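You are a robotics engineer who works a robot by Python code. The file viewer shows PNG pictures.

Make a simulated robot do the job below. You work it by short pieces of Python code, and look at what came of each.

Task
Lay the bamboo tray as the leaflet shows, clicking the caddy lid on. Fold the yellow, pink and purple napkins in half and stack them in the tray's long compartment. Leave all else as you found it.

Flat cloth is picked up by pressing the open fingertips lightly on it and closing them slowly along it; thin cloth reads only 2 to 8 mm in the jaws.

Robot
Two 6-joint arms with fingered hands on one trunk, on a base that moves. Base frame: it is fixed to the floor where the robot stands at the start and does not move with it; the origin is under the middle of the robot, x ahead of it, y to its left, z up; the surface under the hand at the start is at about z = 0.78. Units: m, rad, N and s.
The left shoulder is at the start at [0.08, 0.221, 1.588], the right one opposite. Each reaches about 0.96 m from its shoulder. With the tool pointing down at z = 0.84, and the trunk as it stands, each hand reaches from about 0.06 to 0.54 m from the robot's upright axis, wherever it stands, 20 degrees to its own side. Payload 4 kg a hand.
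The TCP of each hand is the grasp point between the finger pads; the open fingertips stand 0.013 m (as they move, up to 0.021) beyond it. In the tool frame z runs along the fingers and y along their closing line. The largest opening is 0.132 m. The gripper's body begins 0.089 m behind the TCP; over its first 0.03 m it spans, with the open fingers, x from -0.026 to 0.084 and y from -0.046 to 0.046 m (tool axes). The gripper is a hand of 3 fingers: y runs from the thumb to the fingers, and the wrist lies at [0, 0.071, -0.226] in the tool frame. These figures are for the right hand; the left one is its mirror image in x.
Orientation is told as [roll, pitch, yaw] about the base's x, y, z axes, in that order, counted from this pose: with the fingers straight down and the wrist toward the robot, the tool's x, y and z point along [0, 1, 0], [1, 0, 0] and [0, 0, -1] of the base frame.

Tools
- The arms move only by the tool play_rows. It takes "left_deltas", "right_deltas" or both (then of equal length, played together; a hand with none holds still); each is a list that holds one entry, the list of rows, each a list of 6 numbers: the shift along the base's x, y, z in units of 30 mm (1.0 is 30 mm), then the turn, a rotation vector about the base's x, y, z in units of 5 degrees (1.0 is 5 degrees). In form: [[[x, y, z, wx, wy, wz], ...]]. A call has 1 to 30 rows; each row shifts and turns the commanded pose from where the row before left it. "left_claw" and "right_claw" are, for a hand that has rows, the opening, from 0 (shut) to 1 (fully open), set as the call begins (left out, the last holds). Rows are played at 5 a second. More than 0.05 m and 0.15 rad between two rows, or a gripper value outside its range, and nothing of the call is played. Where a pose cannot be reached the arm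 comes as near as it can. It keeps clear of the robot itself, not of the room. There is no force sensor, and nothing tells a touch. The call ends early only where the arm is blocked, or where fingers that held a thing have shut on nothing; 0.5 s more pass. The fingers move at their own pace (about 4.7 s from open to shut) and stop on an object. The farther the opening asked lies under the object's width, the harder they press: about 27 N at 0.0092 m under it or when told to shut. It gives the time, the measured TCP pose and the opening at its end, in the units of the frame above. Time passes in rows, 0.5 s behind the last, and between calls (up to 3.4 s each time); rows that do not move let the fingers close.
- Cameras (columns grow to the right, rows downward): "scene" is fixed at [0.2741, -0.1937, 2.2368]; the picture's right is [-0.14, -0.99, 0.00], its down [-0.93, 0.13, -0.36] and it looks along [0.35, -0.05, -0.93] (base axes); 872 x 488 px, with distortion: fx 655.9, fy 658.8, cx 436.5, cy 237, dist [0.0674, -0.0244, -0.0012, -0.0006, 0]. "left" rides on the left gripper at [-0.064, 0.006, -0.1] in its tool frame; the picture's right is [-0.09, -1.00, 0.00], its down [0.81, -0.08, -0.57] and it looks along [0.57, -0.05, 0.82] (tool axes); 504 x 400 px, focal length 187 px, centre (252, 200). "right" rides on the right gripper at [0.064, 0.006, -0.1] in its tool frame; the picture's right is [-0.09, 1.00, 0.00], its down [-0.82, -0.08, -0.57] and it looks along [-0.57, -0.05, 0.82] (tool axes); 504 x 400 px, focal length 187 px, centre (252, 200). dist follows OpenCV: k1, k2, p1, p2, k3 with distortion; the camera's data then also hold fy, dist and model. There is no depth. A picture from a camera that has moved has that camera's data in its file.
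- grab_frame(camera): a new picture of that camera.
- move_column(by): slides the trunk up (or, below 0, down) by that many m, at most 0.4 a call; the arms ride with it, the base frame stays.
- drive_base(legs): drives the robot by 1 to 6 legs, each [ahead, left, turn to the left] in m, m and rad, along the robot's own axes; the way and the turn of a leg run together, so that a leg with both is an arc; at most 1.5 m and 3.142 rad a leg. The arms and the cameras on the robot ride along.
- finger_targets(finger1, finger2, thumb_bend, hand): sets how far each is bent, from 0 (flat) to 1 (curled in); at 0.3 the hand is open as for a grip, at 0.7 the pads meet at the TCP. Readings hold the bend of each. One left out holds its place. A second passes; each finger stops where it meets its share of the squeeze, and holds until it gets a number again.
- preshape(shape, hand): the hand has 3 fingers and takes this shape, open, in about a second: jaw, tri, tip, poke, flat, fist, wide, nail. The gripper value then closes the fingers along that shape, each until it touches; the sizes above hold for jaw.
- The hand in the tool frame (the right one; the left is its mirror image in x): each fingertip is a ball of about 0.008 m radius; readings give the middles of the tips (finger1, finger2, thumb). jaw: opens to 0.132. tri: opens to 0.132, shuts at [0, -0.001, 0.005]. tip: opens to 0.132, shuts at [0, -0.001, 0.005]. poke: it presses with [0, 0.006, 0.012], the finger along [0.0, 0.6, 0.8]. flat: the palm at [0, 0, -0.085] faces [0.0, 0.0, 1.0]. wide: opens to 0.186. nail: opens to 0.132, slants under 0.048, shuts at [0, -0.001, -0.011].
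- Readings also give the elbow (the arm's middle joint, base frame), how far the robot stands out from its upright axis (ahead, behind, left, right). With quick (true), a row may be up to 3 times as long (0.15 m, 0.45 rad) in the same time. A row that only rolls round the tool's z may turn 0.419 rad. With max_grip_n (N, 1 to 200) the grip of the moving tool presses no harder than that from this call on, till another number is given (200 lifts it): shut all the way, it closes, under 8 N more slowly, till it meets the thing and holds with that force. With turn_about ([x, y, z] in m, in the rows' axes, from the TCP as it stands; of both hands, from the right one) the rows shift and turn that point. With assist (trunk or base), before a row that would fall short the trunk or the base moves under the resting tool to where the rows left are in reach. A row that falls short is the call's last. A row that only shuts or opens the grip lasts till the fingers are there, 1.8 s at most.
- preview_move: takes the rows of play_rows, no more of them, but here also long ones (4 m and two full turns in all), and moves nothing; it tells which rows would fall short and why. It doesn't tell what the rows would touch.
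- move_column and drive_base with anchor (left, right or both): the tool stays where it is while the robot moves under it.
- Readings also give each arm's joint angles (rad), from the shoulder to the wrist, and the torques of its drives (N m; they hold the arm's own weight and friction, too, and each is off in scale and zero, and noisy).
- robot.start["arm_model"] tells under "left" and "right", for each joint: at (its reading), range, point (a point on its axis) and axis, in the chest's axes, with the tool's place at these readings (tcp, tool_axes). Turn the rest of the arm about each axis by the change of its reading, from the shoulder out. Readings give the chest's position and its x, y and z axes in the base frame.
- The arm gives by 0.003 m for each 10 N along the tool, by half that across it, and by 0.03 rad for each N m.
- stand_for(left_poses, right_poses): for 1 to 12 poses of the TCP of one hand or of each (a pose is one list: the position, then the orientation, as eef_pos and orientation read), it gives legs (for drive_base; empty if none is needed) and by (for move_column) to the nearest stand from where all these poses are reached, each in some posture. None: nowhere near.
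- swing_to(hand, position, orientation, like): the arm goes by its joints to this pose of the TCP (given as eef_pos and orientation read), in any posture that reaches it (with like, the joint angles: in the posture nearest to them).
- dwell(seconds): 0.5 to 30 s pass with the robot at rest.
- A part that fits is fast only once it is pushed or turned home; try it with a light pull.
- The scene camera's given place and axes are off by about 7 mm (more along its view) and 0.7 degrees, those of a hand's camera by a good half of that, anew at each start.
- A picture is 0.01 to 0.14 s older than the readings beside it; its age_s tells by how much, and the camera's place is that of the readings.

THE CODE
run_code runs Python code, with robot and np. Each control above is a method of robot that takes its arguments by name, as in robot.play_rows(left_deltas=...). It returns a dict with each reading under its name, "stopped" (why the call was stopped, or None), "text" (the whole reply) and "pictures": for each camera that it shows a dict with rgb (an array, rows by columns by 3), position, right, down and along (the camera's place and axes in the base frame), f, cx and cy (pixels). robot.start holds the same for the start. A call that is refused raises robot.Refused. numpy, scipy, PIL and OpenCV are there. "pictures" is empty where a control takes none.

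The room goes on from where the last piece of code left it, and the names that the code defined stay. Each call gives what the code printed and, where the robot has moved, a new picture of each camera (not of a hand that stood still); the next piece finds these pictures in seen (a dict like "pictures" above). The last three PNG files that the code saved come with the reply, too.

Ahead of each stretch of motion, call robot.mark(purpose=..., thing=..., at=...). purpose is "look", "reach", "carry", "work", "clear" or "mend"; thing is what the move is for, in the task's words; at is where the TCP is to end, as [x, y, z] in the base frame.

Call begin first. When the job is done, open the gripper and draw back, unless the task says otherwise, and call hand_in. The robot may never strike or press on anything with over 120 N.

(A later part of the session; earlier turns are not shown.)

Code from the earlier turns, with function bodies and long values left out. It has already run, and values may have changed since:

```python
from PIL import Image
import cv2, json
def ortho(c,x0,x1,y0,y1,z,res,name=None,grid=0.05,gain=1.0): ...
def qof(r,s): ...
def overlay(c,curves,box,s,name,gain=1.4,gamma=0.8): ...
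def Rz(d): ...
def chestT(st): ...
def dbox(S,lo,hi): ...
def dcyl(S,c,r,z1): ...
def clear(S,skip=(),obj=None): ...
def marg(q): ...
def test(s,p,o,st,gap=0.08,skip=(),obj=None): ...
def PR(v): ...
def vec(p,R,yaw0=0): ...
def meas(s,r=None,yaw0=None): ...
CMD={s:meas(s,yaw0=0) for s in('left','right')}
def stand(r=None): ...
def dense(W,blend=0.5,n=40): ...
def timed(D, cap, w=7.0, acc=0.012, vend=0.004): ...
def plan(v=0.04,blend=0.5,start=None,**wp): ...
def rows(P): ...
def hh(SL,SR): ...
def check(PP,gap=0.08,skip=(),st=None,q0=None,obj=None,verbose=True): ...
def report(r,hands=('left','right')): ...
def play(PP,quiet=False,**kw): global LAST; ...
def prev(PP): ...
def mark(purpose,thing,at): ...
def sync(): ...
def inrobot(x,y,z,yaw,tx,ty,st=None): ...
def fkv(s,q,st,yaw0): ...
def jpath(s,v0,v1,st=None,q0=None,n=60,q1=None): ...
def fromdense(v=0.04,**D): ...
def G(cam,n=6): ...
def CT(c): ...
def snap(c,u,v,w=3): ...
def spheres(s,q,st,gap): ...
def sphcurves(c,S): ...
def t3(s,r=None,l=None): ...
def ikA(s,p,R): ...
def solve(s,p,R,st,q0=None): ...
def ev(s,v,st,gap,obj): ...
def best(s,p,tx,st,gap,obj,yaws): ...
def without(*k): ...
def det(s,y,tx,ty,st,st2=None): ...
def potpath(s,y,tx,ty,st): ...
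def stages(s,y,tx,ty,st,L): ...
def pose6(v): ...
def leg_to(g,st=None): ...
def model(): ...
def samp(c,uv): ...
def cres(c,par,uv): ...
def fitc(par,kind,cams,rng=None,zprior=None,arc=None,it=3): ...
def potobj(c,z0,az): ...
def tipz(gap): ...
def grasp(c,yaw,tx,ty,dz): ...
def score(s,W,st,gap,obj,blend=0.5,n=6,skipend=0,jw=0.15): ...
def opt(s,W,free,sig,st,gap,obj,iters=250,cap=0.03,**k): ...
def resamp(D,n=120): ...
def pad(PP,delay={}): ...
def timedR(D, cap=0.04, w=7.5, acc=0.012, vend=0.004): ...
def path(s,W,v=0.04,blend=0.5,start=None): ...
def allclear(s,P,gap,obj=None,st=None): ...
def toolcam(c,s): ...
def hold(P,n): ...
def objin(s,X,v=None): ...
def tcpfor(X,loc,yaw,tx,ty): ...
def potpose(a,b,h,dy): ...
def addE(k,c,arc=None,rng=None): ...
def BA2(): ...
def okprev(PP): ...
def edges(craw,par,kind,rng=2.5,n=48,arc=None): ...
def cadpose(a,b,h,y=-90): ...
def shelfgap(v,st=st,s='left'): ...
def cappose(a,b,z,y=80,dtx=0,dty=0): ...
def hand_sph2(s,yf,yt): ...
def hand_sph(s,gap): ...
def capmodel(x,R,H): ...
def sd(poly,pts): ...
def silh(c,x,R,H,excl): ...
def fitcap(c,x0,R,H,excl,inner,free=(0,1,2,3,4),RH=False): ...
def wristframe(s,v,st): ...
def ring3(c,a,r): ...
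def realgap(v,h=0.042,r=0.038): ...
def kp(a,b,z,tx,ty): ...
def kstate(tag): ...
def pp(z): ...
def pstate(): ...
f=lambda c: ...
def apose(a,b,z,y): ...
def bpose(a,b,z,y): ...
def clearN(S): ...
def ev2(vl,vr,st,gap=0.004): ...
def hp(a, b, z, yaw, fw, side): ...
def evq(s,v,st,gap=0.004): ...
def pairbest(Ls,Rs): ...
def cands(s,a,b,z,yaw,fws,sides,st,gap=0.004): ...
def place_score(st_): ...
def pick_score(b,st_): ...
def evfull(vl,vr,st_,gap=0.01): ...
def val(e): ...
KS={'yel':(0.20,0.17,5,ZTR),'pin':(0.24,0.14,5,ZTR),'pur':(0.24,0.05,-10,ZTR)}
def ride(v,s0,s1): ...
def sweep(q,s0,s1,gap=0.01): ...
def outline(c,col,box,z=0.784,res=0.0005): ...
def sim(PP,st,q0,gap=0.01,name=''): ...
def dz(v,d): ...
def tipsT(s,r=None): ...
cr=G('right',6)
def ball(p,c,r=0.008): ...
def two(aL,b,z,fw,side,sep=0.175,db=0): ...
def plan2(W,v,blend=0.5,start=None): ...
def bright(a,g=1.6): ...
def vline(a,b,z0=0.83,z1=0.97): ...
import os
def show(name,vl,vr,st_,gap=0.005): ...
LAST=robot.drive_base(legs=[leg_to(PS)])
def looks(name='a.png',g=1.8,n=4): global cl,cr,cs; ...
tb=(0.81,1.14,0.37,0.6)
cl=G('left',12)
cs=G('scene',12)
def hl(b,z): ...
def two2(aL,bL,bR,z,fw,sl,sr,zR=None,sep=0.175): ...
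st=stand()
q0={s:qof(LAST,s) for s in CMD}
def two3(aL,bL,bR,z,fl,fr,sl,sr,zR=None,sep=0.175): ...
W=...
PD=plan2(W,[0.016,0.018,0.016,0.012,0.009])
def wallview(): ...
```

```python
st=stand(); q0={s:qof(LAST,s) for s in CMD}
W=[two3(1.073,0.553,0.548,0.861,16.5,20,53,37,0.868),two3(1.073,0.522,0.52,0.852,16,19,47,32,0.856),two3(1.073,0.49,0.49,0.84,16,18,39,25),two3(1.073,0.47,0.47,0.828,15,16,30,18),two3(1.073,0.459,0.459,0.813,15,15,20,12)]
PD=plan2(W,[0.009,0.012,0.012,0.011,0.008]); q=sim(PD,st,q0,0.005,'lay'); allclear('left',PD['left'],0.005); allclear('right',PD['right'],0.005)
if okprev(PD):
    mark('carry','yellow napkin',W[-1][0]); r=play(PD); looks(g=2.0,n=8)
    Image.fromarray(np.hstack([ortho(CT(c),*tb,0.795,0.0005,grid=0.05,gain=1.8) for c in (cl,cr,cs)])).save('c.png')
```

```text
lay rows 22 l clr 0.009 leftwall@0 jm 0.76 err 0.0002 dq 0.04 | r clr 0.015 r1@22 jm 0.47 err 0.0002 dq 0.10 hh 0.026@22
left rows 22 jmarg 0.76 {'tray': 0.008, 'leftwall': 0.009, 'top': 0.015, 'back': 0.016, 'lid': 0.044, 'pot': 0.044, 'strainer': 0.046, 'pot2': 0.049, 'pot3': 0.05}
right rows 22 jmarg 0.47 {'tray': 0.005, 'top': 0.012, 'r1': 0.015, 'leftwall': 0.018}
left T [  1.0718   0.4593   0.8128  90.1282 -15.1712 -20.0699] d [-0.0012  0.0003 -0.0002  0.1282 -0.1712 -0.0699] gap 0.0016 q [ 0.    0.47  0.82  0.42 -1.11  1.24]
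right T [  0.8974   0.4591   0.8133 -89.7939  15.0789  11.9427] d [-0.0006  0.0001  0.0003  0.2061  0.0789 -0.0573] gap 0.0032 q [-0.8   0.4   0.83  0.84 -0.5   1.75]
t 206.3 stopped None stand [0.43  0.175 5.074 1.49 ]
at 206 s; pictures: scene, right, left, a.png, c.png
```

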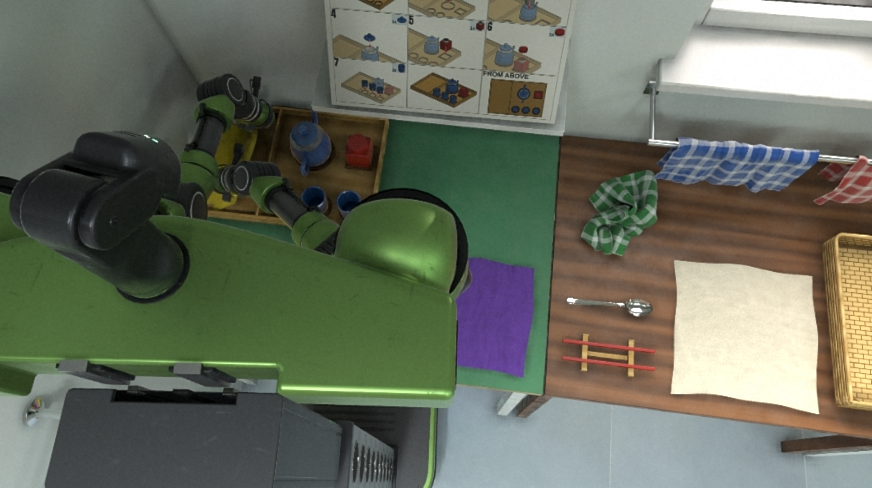

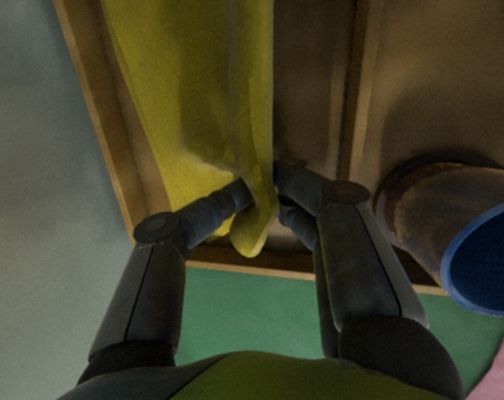

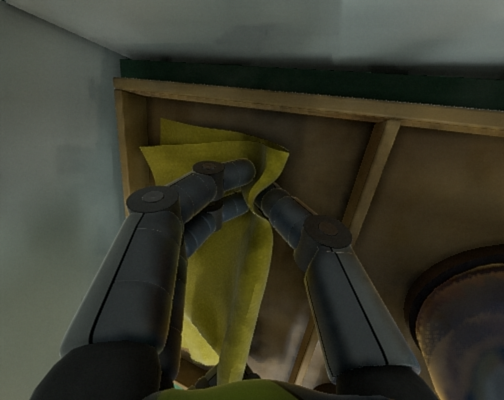

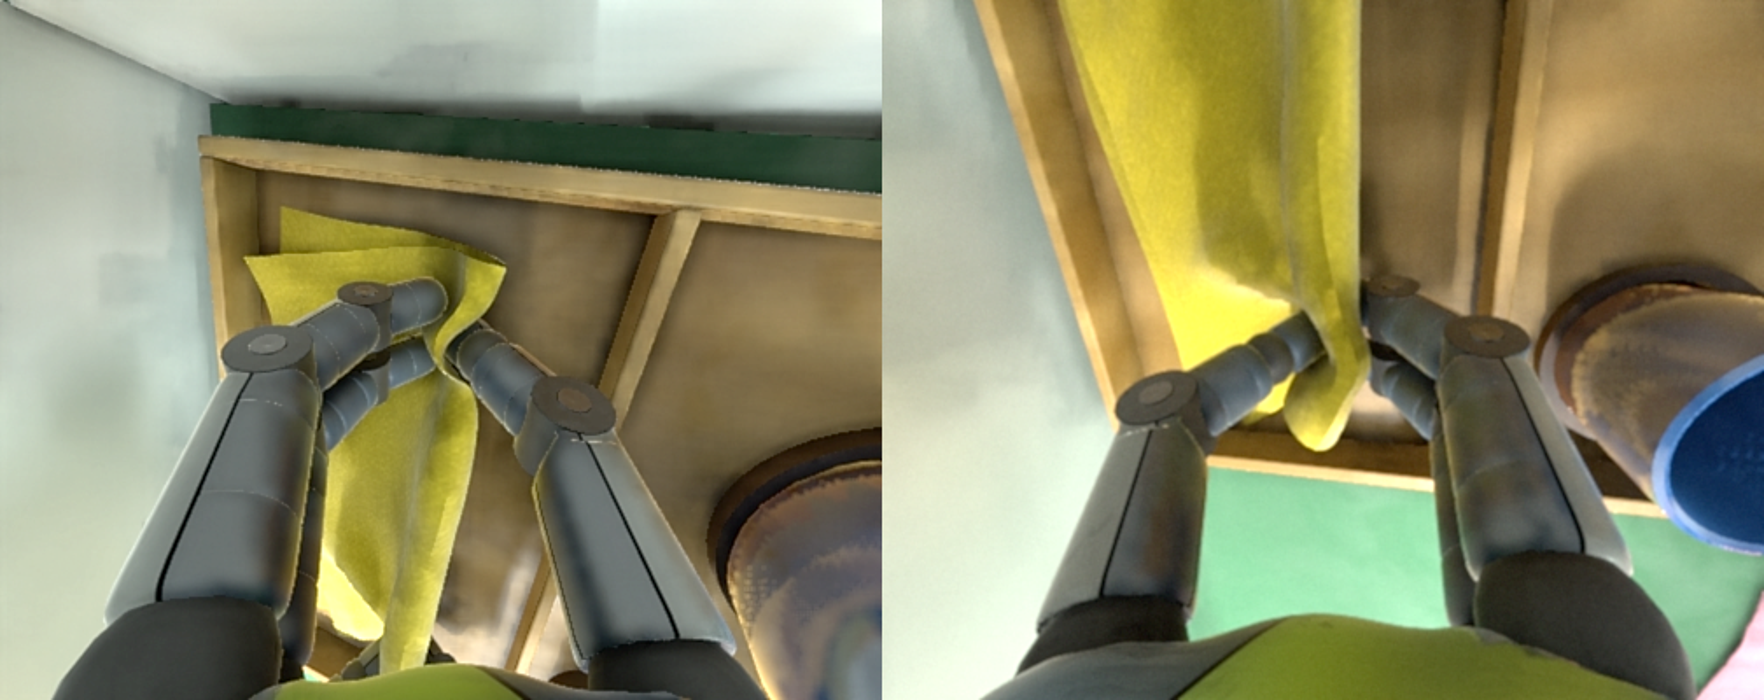

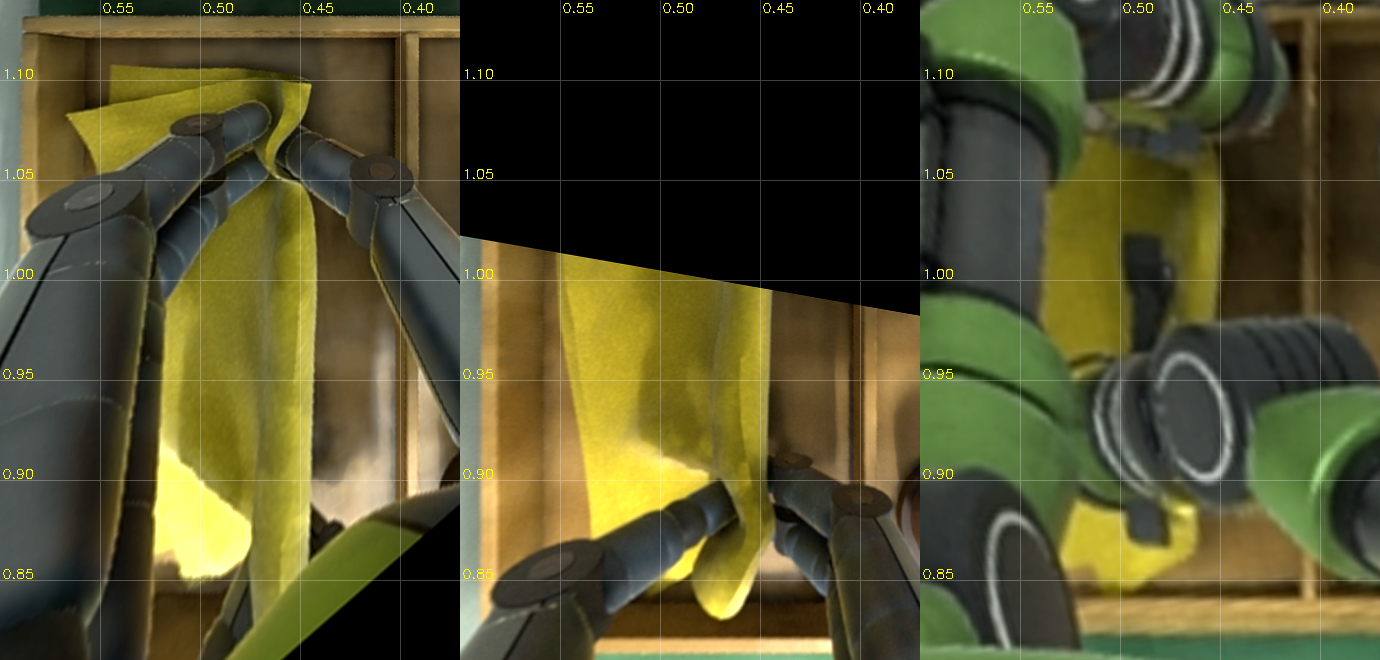

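```python
st=stand()
for sl in (2,8,20):
    for sr in (-8,-4,0):
        o=[]
        for fr in (3,8,14):
            e=evfull(hp(1.073,0.459,0.813,90,15,sl),hp(0.898,0.459,0.807,-90,fr,sr),st,0.03)
            o.append(None if e is None else tuple(float(x) for x in e.values()))
        print(sl,sr,o)
print(tipsT('right').round(4),LAST['right_fingertips'],LAST['right_bend'])
```

```text
2 -8 [None, None, (0.017, 0.34, 0.02)]
2 -4 [None, (0.017, 0.34, 0.02), (0.017, 0.52, 0.029)]
2 0 [None, (0.017, 0.49, 0.027), (0.017, 0.58, 0.033)]
8 -8 [None, None, (0.017, 0.34, 0.007)]
8 -4 [None, (0.017, 0.34, 0.005), (0.017, 0.52, 0.015)]
8 0 [None, (0.017, 0.49, 0.017), (0.017, 0.61, 0.027)]
20 -8 [None, None, (0.017, 0.34, -0.009)]
20 -4 [None, (0.017, 0.34, -0.018), (0.017, 0.52, -0.002)]
20 0 [None, (0.017, 0.49, -0.008), (0.017, 0.61, 0.004)]
[[0.9107 0.4532 0.8113]
 [0.8868 0.4533 0.8055]
 [0.8966 0.462  0.8141]] [[0.0125, 0.0066, 0.0041], [-0.0121, 0.007, 0.0034], [-0.0006, -0.003, -0.0004]] [0.71, 0.71, 0.77]
at 206 s; pictures: none, as the robot has not moved
```

```python
q0={s:qof(LAST,s) for s in CMD}
W=[(hp(1.073,0.459,0.811,90,15,3),hp(0.898,0.459,0.8058,-90,14,-6))]
PD=plan2(W,[0.02]); q=sim(PD,st,q0,0.005,'stand'); allclear('left',PD['left'],0.005); allclear('right',PD['right'],0.005)
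if okprev(PD):
    mark('mend','yellow napkin',W[-1][1]); r=play(PD); print(tipsT('right').round(4).tolist(),r['right_joint torques'])
    cr0=G('right',4); cl0=G('left',4)
    r=robot.finger_targets(thumb_bend=0.56,hand='right'); LAST=r; report(r); print(tipsT('right').round(4).tolist(),r['right_joint torques'],r['right_bend'])
    looks(g=2.0,n=8)
    Image.fromarray(np.hstack([ortho(CT(c),*tb,0.795,0.0005,grid=0.05,gain=1.6) for c in (cl0,cl,cr0,cr,cs)])).save('c.png')
```

```text
stand rows 7 l clr 0.017 back@1 jm 0.59 err 0.0002 dq 0.06 | r clr 0.015 r1@0 jm 0.43 err 0.0001 dq 0.10 hh 0.022@7
left rows 7 jmarg 0.59 {'tray': 0.007, 'top': 0.014, 'back': 0.017, 'leftwall': 0.024, 'pot': 0.044, 'lid': 0.046, 'strainer': 0.047, 'pot2': 0.049}
right rows 7 jmarg 0.43 {'tray': 0.002, 'top': 0.009, 'r1': 0.015}
left T [  1.0717   0.4588   0.8111  90.2847 -15.1701  -2.9565] d [-0.0013 -0.0002  0.0001  0.2847 -0.1701  0.0435] gap 0.0016 q [ 0.13  0.55  0.66  0.74 -1.22  1.  ]
right T [  0.8969   0.4585   0.8057 -90.0603  13.8732  -5.9598] d [-0.0011 -0.0005 -0.0001 -0.0603 -0.1268  0.0402] gap 0.0036 q [-0.87  0.65  0.48  0.32 -0.53  2.22]
t 208.2 stopped None stand [0.43  0.175 5.074 1.49 ]
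[[0.9099, 0.4517, 0.8054], [0.8859, 0.4511, 0.8002], [0.8963, 0.4615, 0.8056]] [-0.43, 28.4, -0.85, 6.14, 0.18, 0.24, -0.05]
left T [  1.0716   0.458    0.8114  90.3343 -15.1696  -3.0145] d [-0.0014 -0.001   0.0004  0.3343 -0.1696 -0.0145] gap 0.0016 q [ 0.13  0.55  0.66  0.74 -1.22  0.99]
right T [  0.8979   0.4598   0.8093 -90.2423  13.9395  -5.3816] d [-0.0001  0.0008  0.0035 -0.2423 -0.0605  0.6184] gap 0.032 q [-0.87  0.64  0.51  0.33 -0.54  2.22]
t 209.7 stopped None stand [0.43  0.174 5.074 1.49 ]
[[0.9105, 0.4564, 0.81], [0.8868, 0.4559, 0.8036], [0.8997, 0.5022, 0.8013]] [-0.96, 21.77, -1.37, 4.06, 0.37, 0.12, -0.09] [0.73, 0.72, 0.5]
at 210 s; pictures: scene, right, left, a.png
```

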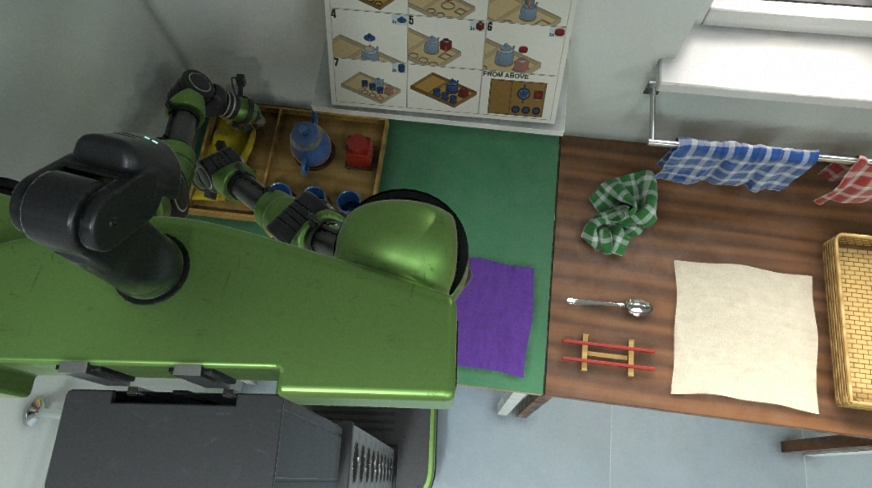

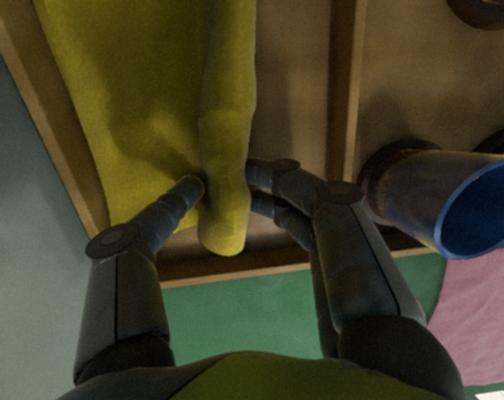

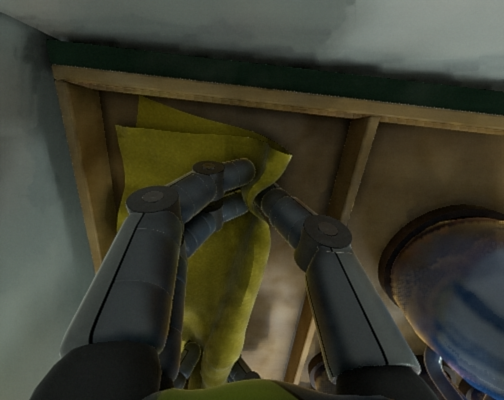

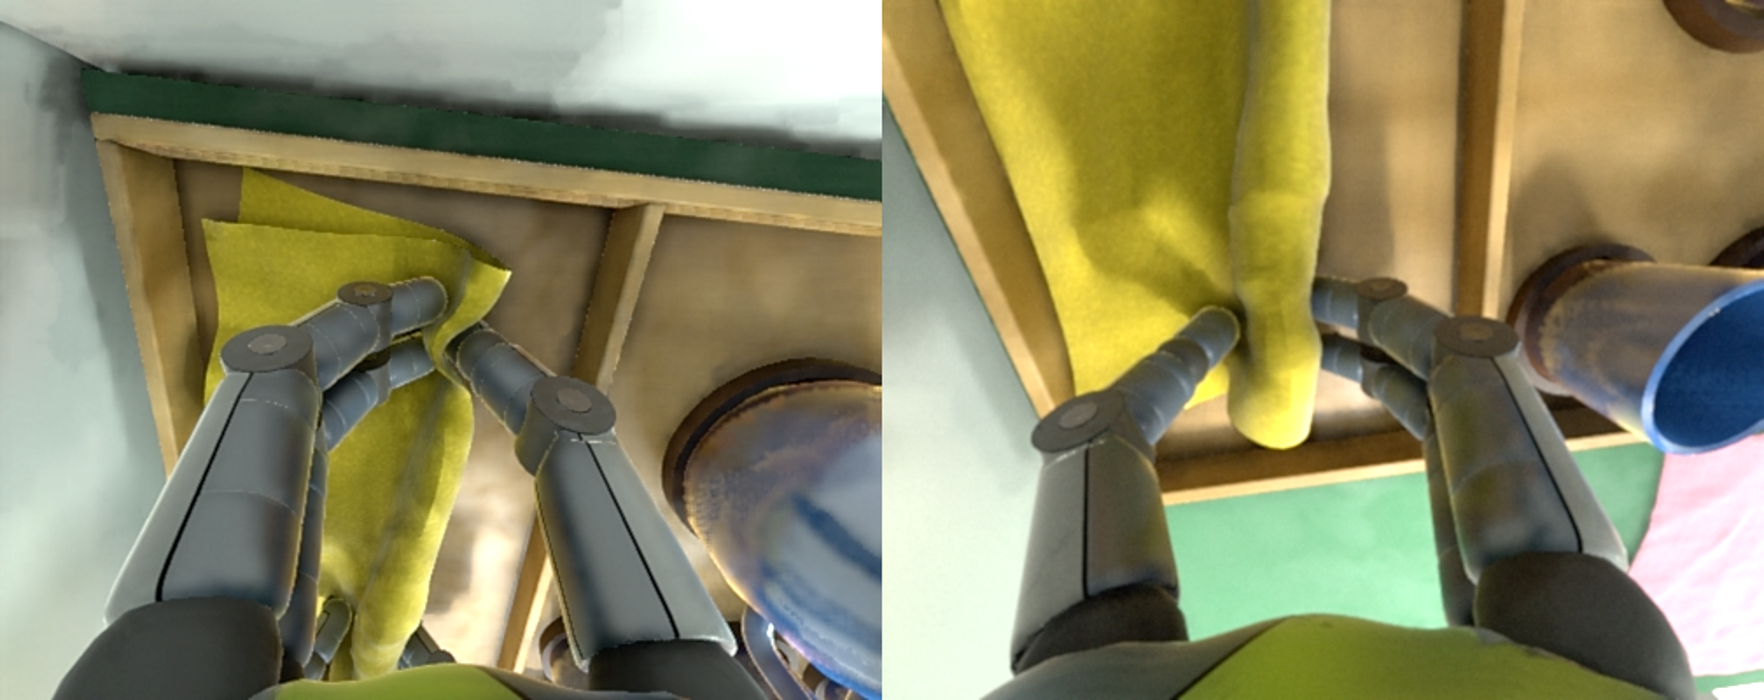

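```python
Image.fromarray(np.hstack([ortho(CT(c),*tb,0.795,0.0005,grid=0.05,gain=1.6) for c in (cl0,cl,cr0,cr)])).save('c.png')
Image.fromarray(bright(cs['rgb'][105:220,185:280],1.5)).resize((950,1150),Image.LANCZOS).save('d.png')
Image.fromarray(bright(cr['rgb'][0:290,20:290],1.7)).resize((1080,1160),Image.LANCZOS).save('e.png')
```

```text
at 210 s; pictures: c.png, d.png, e.png
```

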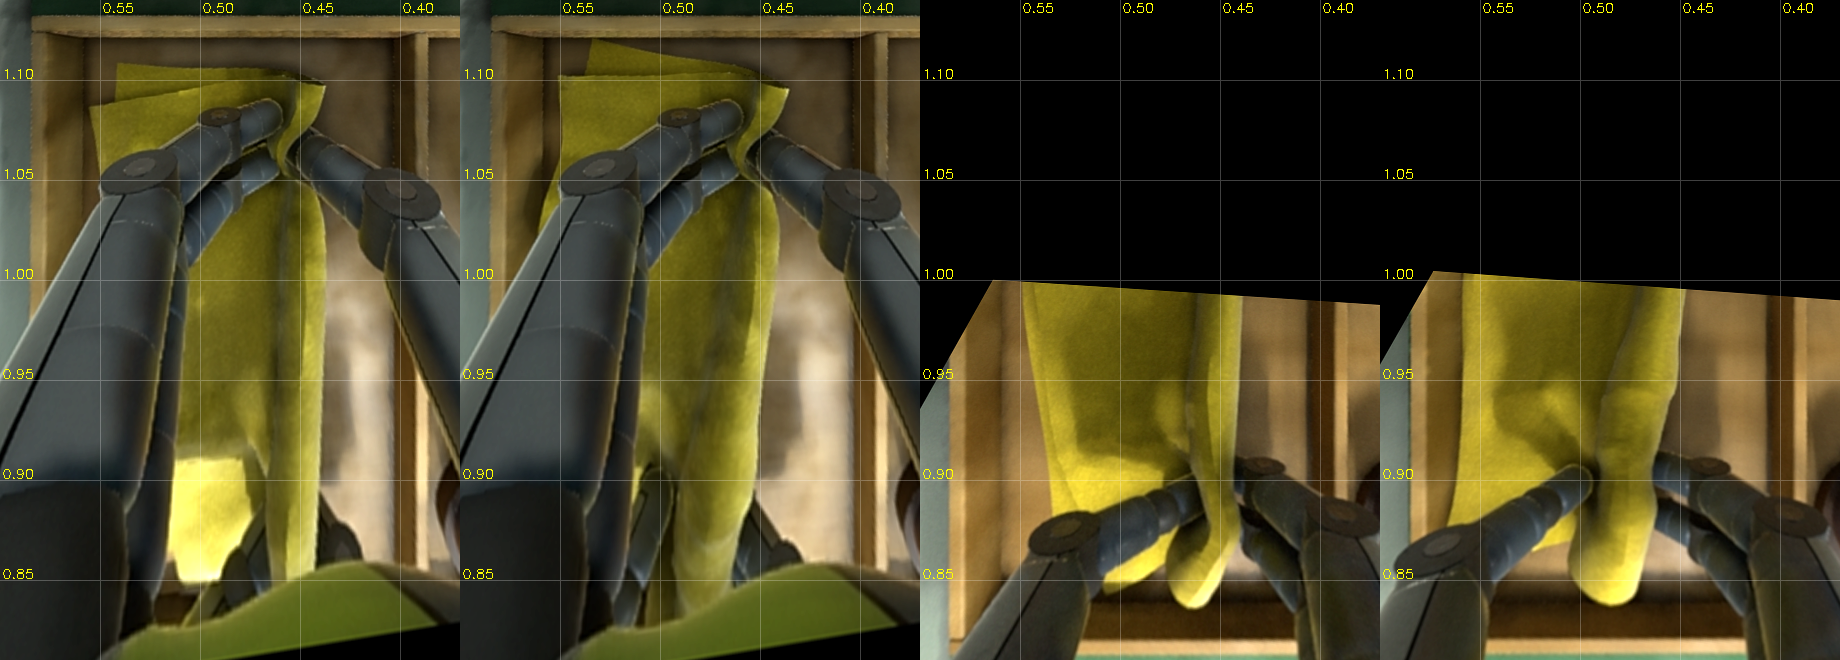

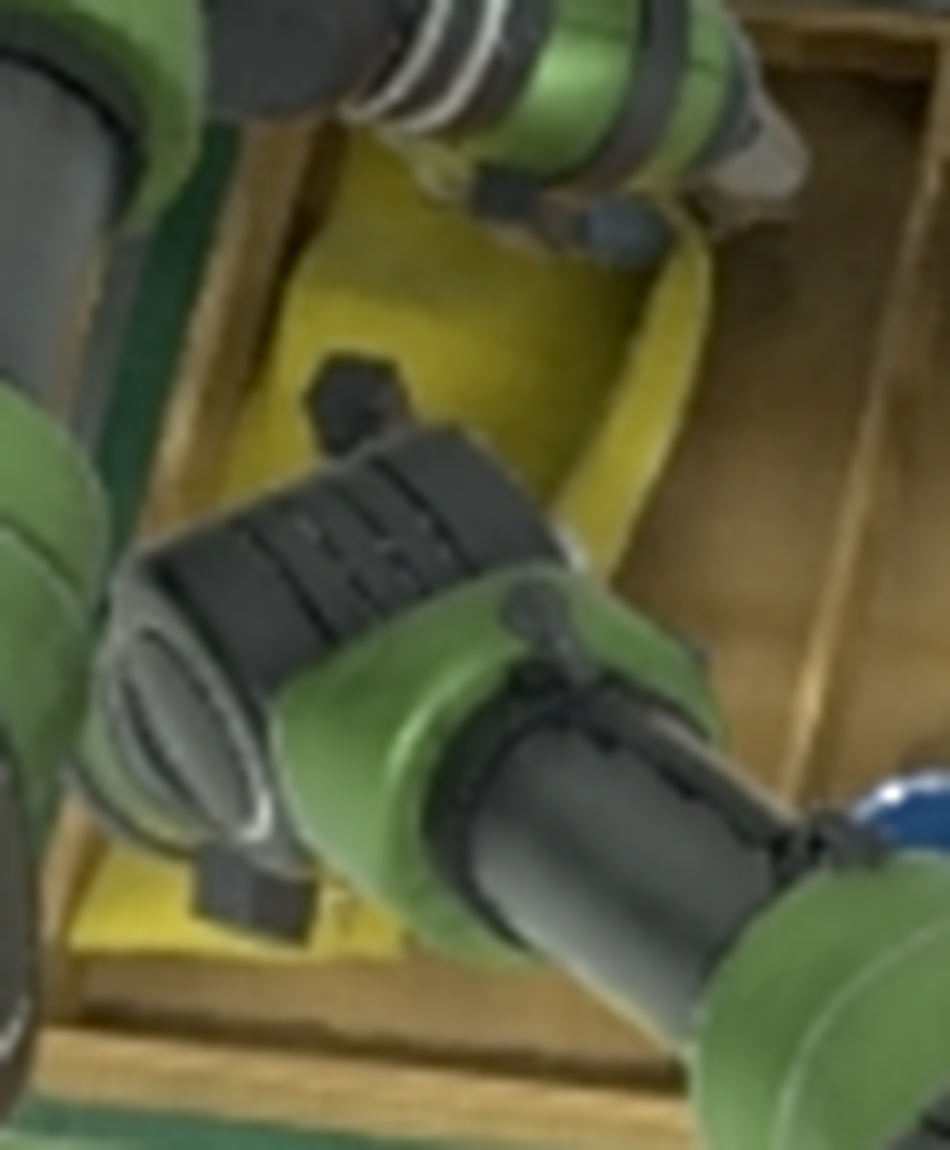

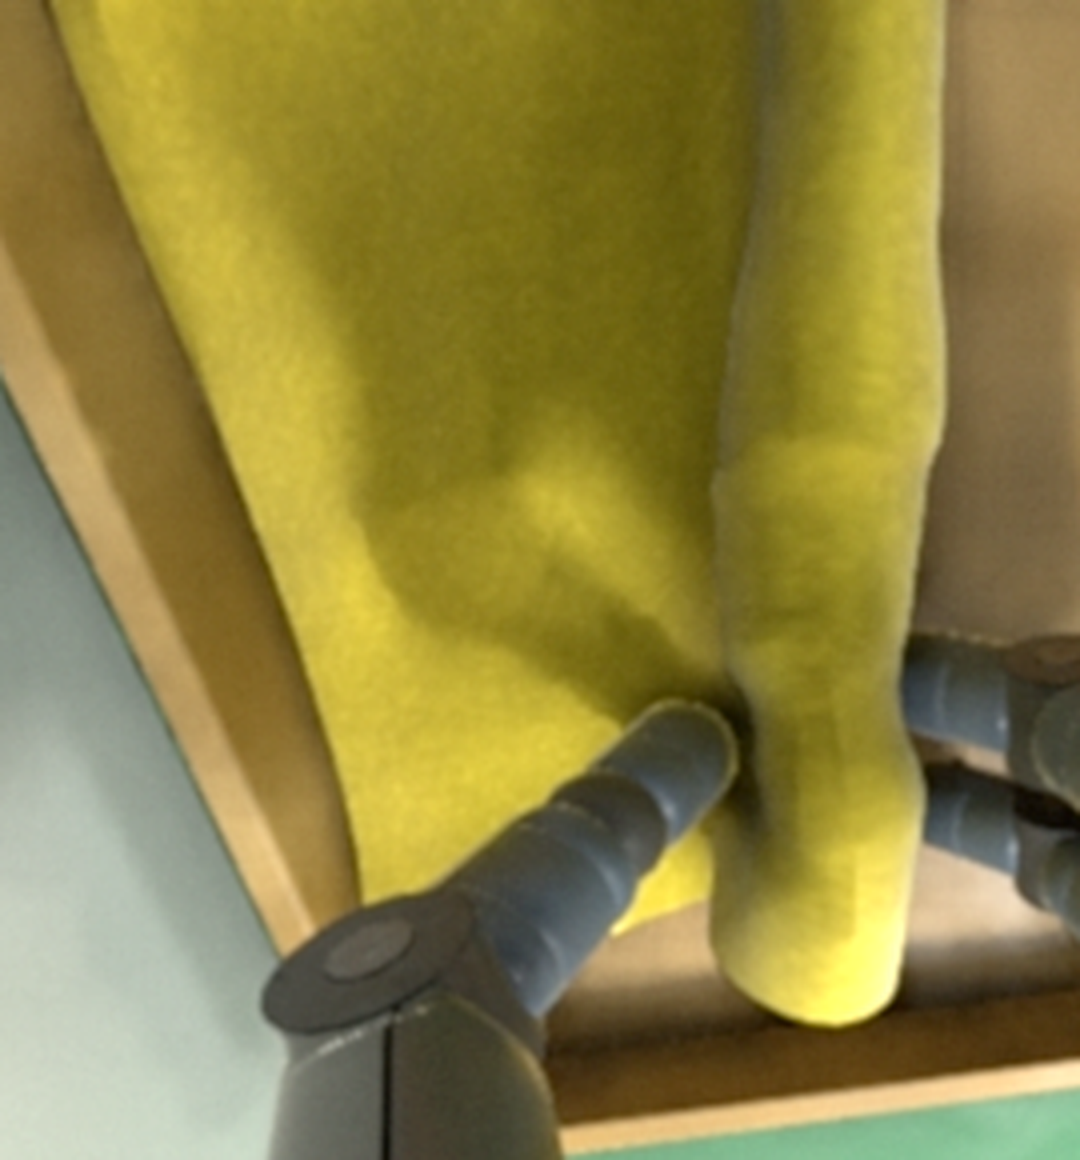

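```python
cr=G('right',24); cl=G('left',24); cs=G('scene',24)
def enh(a,s,lo=None):
    g=a[...,:2].astype(float).mean(2); d=g-cv2.GaussianBlur(g,(0,0),3.0)
    o=np.clip(128+d*14,0,255).astype(np.uint8); return np.array(Image.fromarray(o).resize((o.shape[1]*s,o.shape[0]*s),Image.BICUBIC))
Image.fromarray(np.hstack([enh(cr0['rgb'][0:270,20:260],4),enh(cr['rgb'][0:270,20:260],4)])).save('c.png')
Image.fromarray(np.hstack([np.array(Image.fromarray(bright(cs['rgb'][180:220,185:240],1.2)).resize((880,640),Image.LANCZOS)),np.repeat(enh(cs['rgb'][180:220,185:240],16)[...,None],3,2)])).save('d.png')
Image.fromarray(bright(cl['rgb'][80:400,90:310],1.9)).resize((880,1280),Image.LANCZOS).save('e.png')
```

```text
at 210 s; pictures: c.png, d.png, e.png
```

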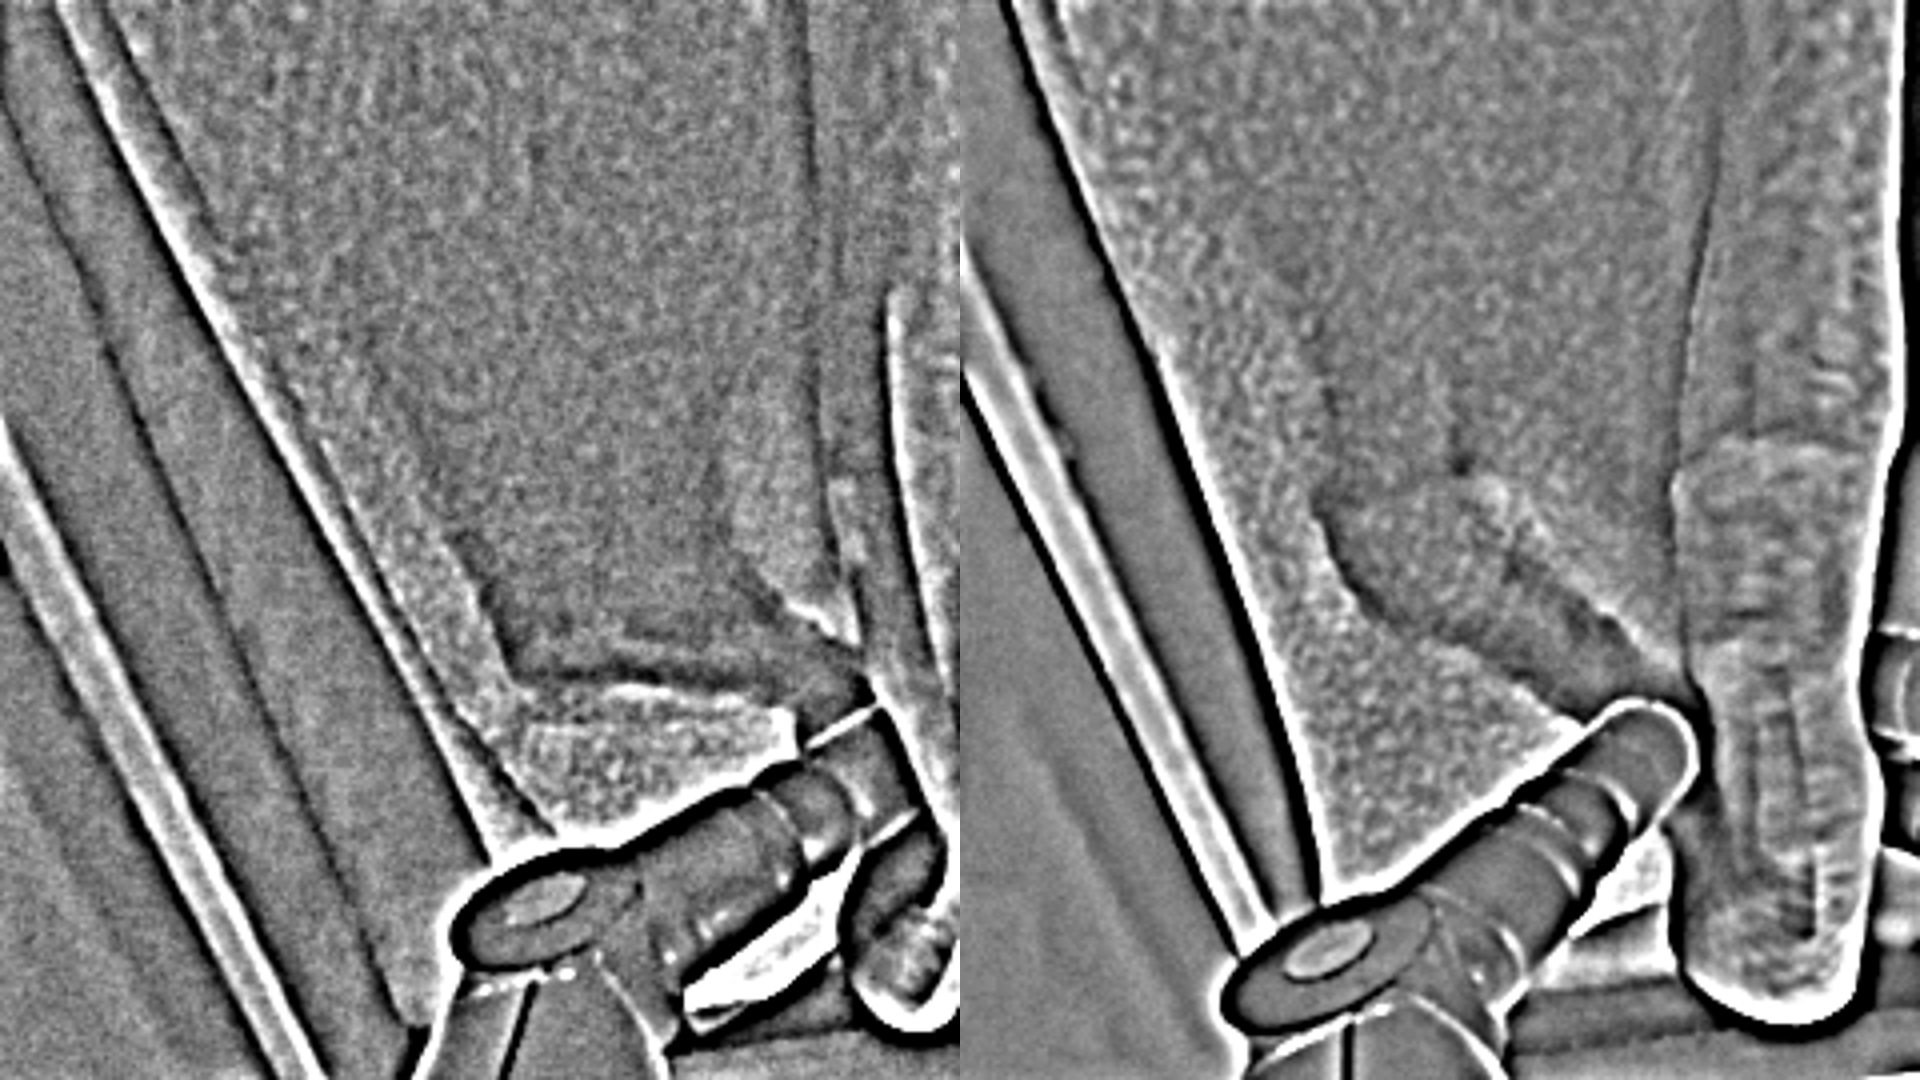

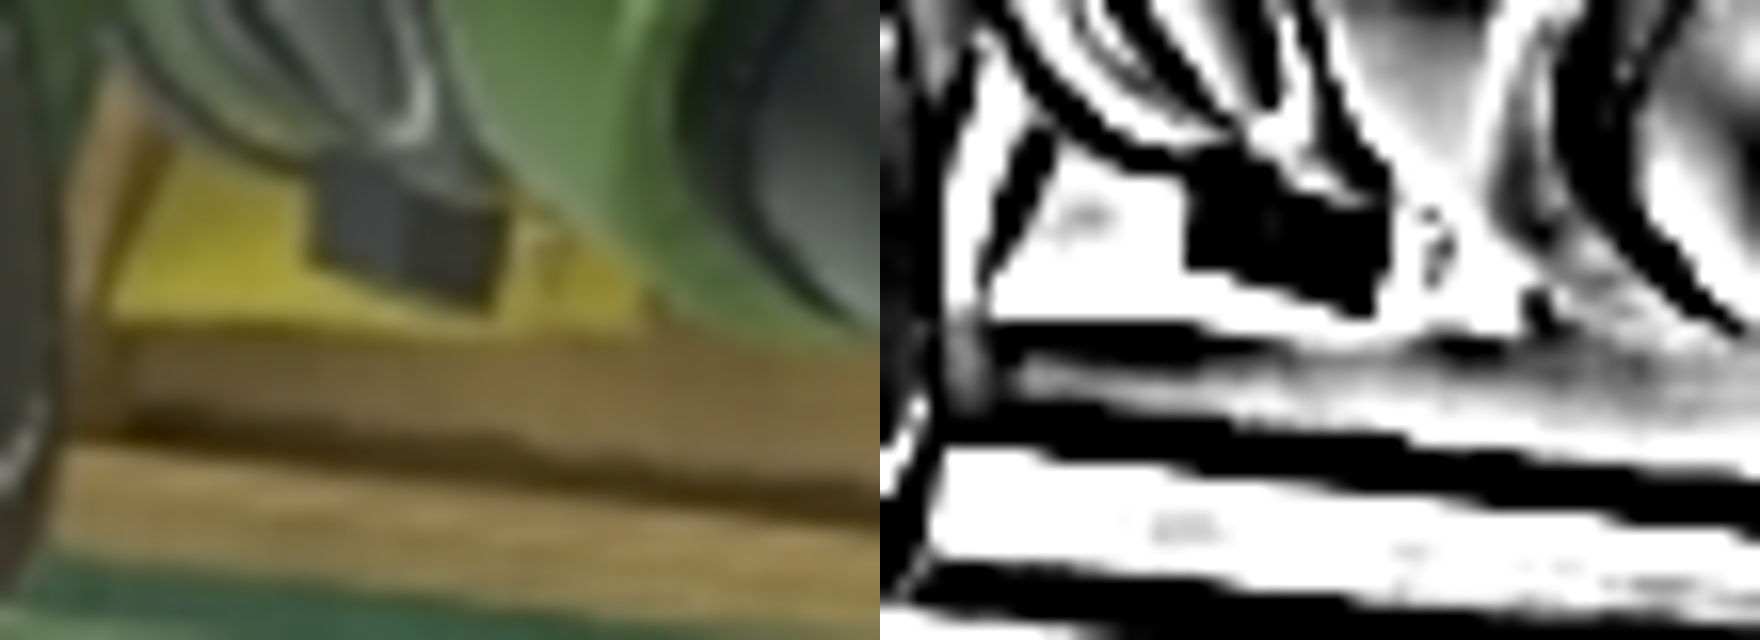

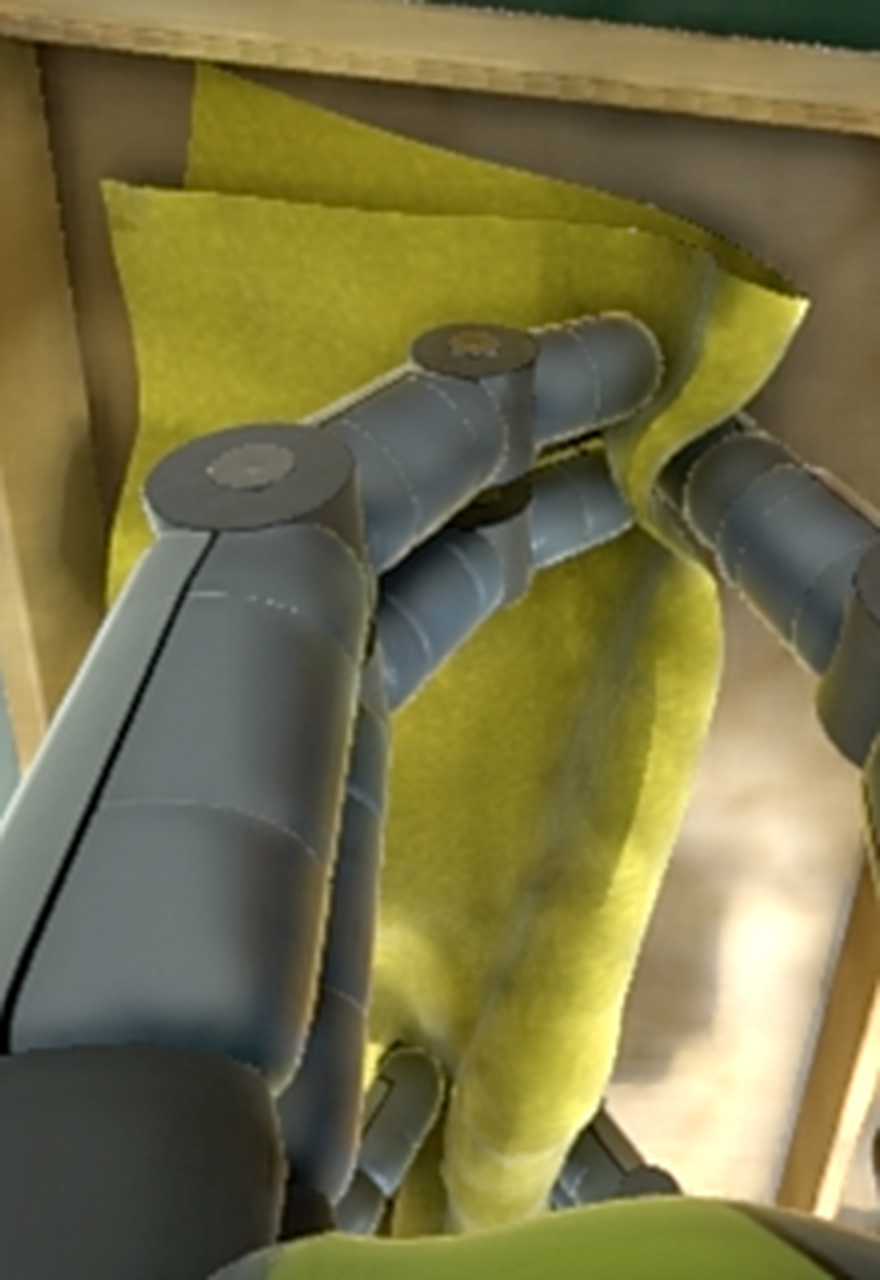

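```python
st=stand(); q0={s:qof(LAST,s) for s in CMD}
W=[(hp(1.073,0.459,0.817,90,15,5),hp(0.898,0.459,0.818,-90,14,-3)),(hp(1.073,0.455,0.826,90,15,8),hp(0.898,0.456,0.83,-90,14,2)),(hp(1.07,0.442,0.855,90,14,12),hp(0.895,0.442,0.858,-90,13,10)),(hp(1.05,0.44,0.915,90,12,18),hp(0.865,0.43,0.915,-90,10,18))]
PD=plan2(W,[0.004,0.006,0.012,0.02]); q=sim(PD,st,q0,0.06,'release'); 
N=len(PD['left'])
for s in PD:
    print(s,[round(float(clearN(spheres(s,solve(s,*PR(v),st)[0],st,min(0.087,0.0056*(i+2)+(0.0 if s=='left' else 0.0))))[0]),3) for i,v in enumerate(PD[s])])
print(PD['left'][:,1:3].round(3).tolist()); print(sweep(q,st,KS['pin'],0.087))
if okprev(PD):
    mark('clear','yellow napkin',W[-1][0]); r=play(PD,left_claw=0.66,right_claw=0.66); looks(g=2.0,n=8)
    Image.fromarray(np.hstack([ortho(CT(c),*tb,0.795,0.0005,grid=0.05,gain=1.6) for c in (cl,cr,cs)])).save('c.png')
```

```text
release rows 17 l clr 0.017 back@1 jm 0.50 err 0.0001 dq 0.09 | r clr 0.012 r1@12 jm 0.41 err 0.0002 dq 0.10 hh 0.016@7
left [0.017, 0.017, 0.017, 0.017, 0.017, 0.017, 0.017, 0.017, 0.017, 0.017, 0.017, 0.017, 0.018, 0.019, 0.022, 0.026, 0.031, 0.033]
right [0.028, 0.027, 0.026, 0.025, 0.025, 0.024, 0.023, 0.021, 0.018, 0.016, 0.014, 0.009, 0.005, 0.007, 0.006, 0.017, 0.032, 0.04]
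[[0.459, 0.811], [0.459, 0.812], [0.459, 0.814], [0.459, 0.815], [0.459, 0.817], [0.458, 0.818], [0.458, 0.82], [0.457, 0.822], [0.456, 0.824], [0.455, 0.827], [0.453, 0.831], [0.45, 0.838], [0.447, 0.846], [0.444, 0.856], [0.442, 0.87], [0.441, 0.888], [0.44, 0.906], [0.44, 0.915]]
(np.float64(0.033251051219725394), 'back', 'left', np.float64(0.0))
left T [  1.0488   0.4398   0.9144  90.2322 -12.3096 -17.8468] d [-0.0012 -0.0002 -0.0006  0.2322 -0.3096  0.1532] gap 0.0868 q [-0.02  0.36  1.31  0.4  -1.5   1.43]
right T [  0.864    0.4295   0.9149 -89.9961   9.9772  17.913 ] d [-0.001  -0.0005 -0.0001  0.0039 -0.0228 -0.087 ] gap 0.0876 q [-0.75  0.18  1.44  0.72 -0.82  2.06]
t 214.5 stopped None stand [0.43  0.175 5.074 1.49 ]
at 215 s; pictures: scene, right, left, a.png, c.png
```

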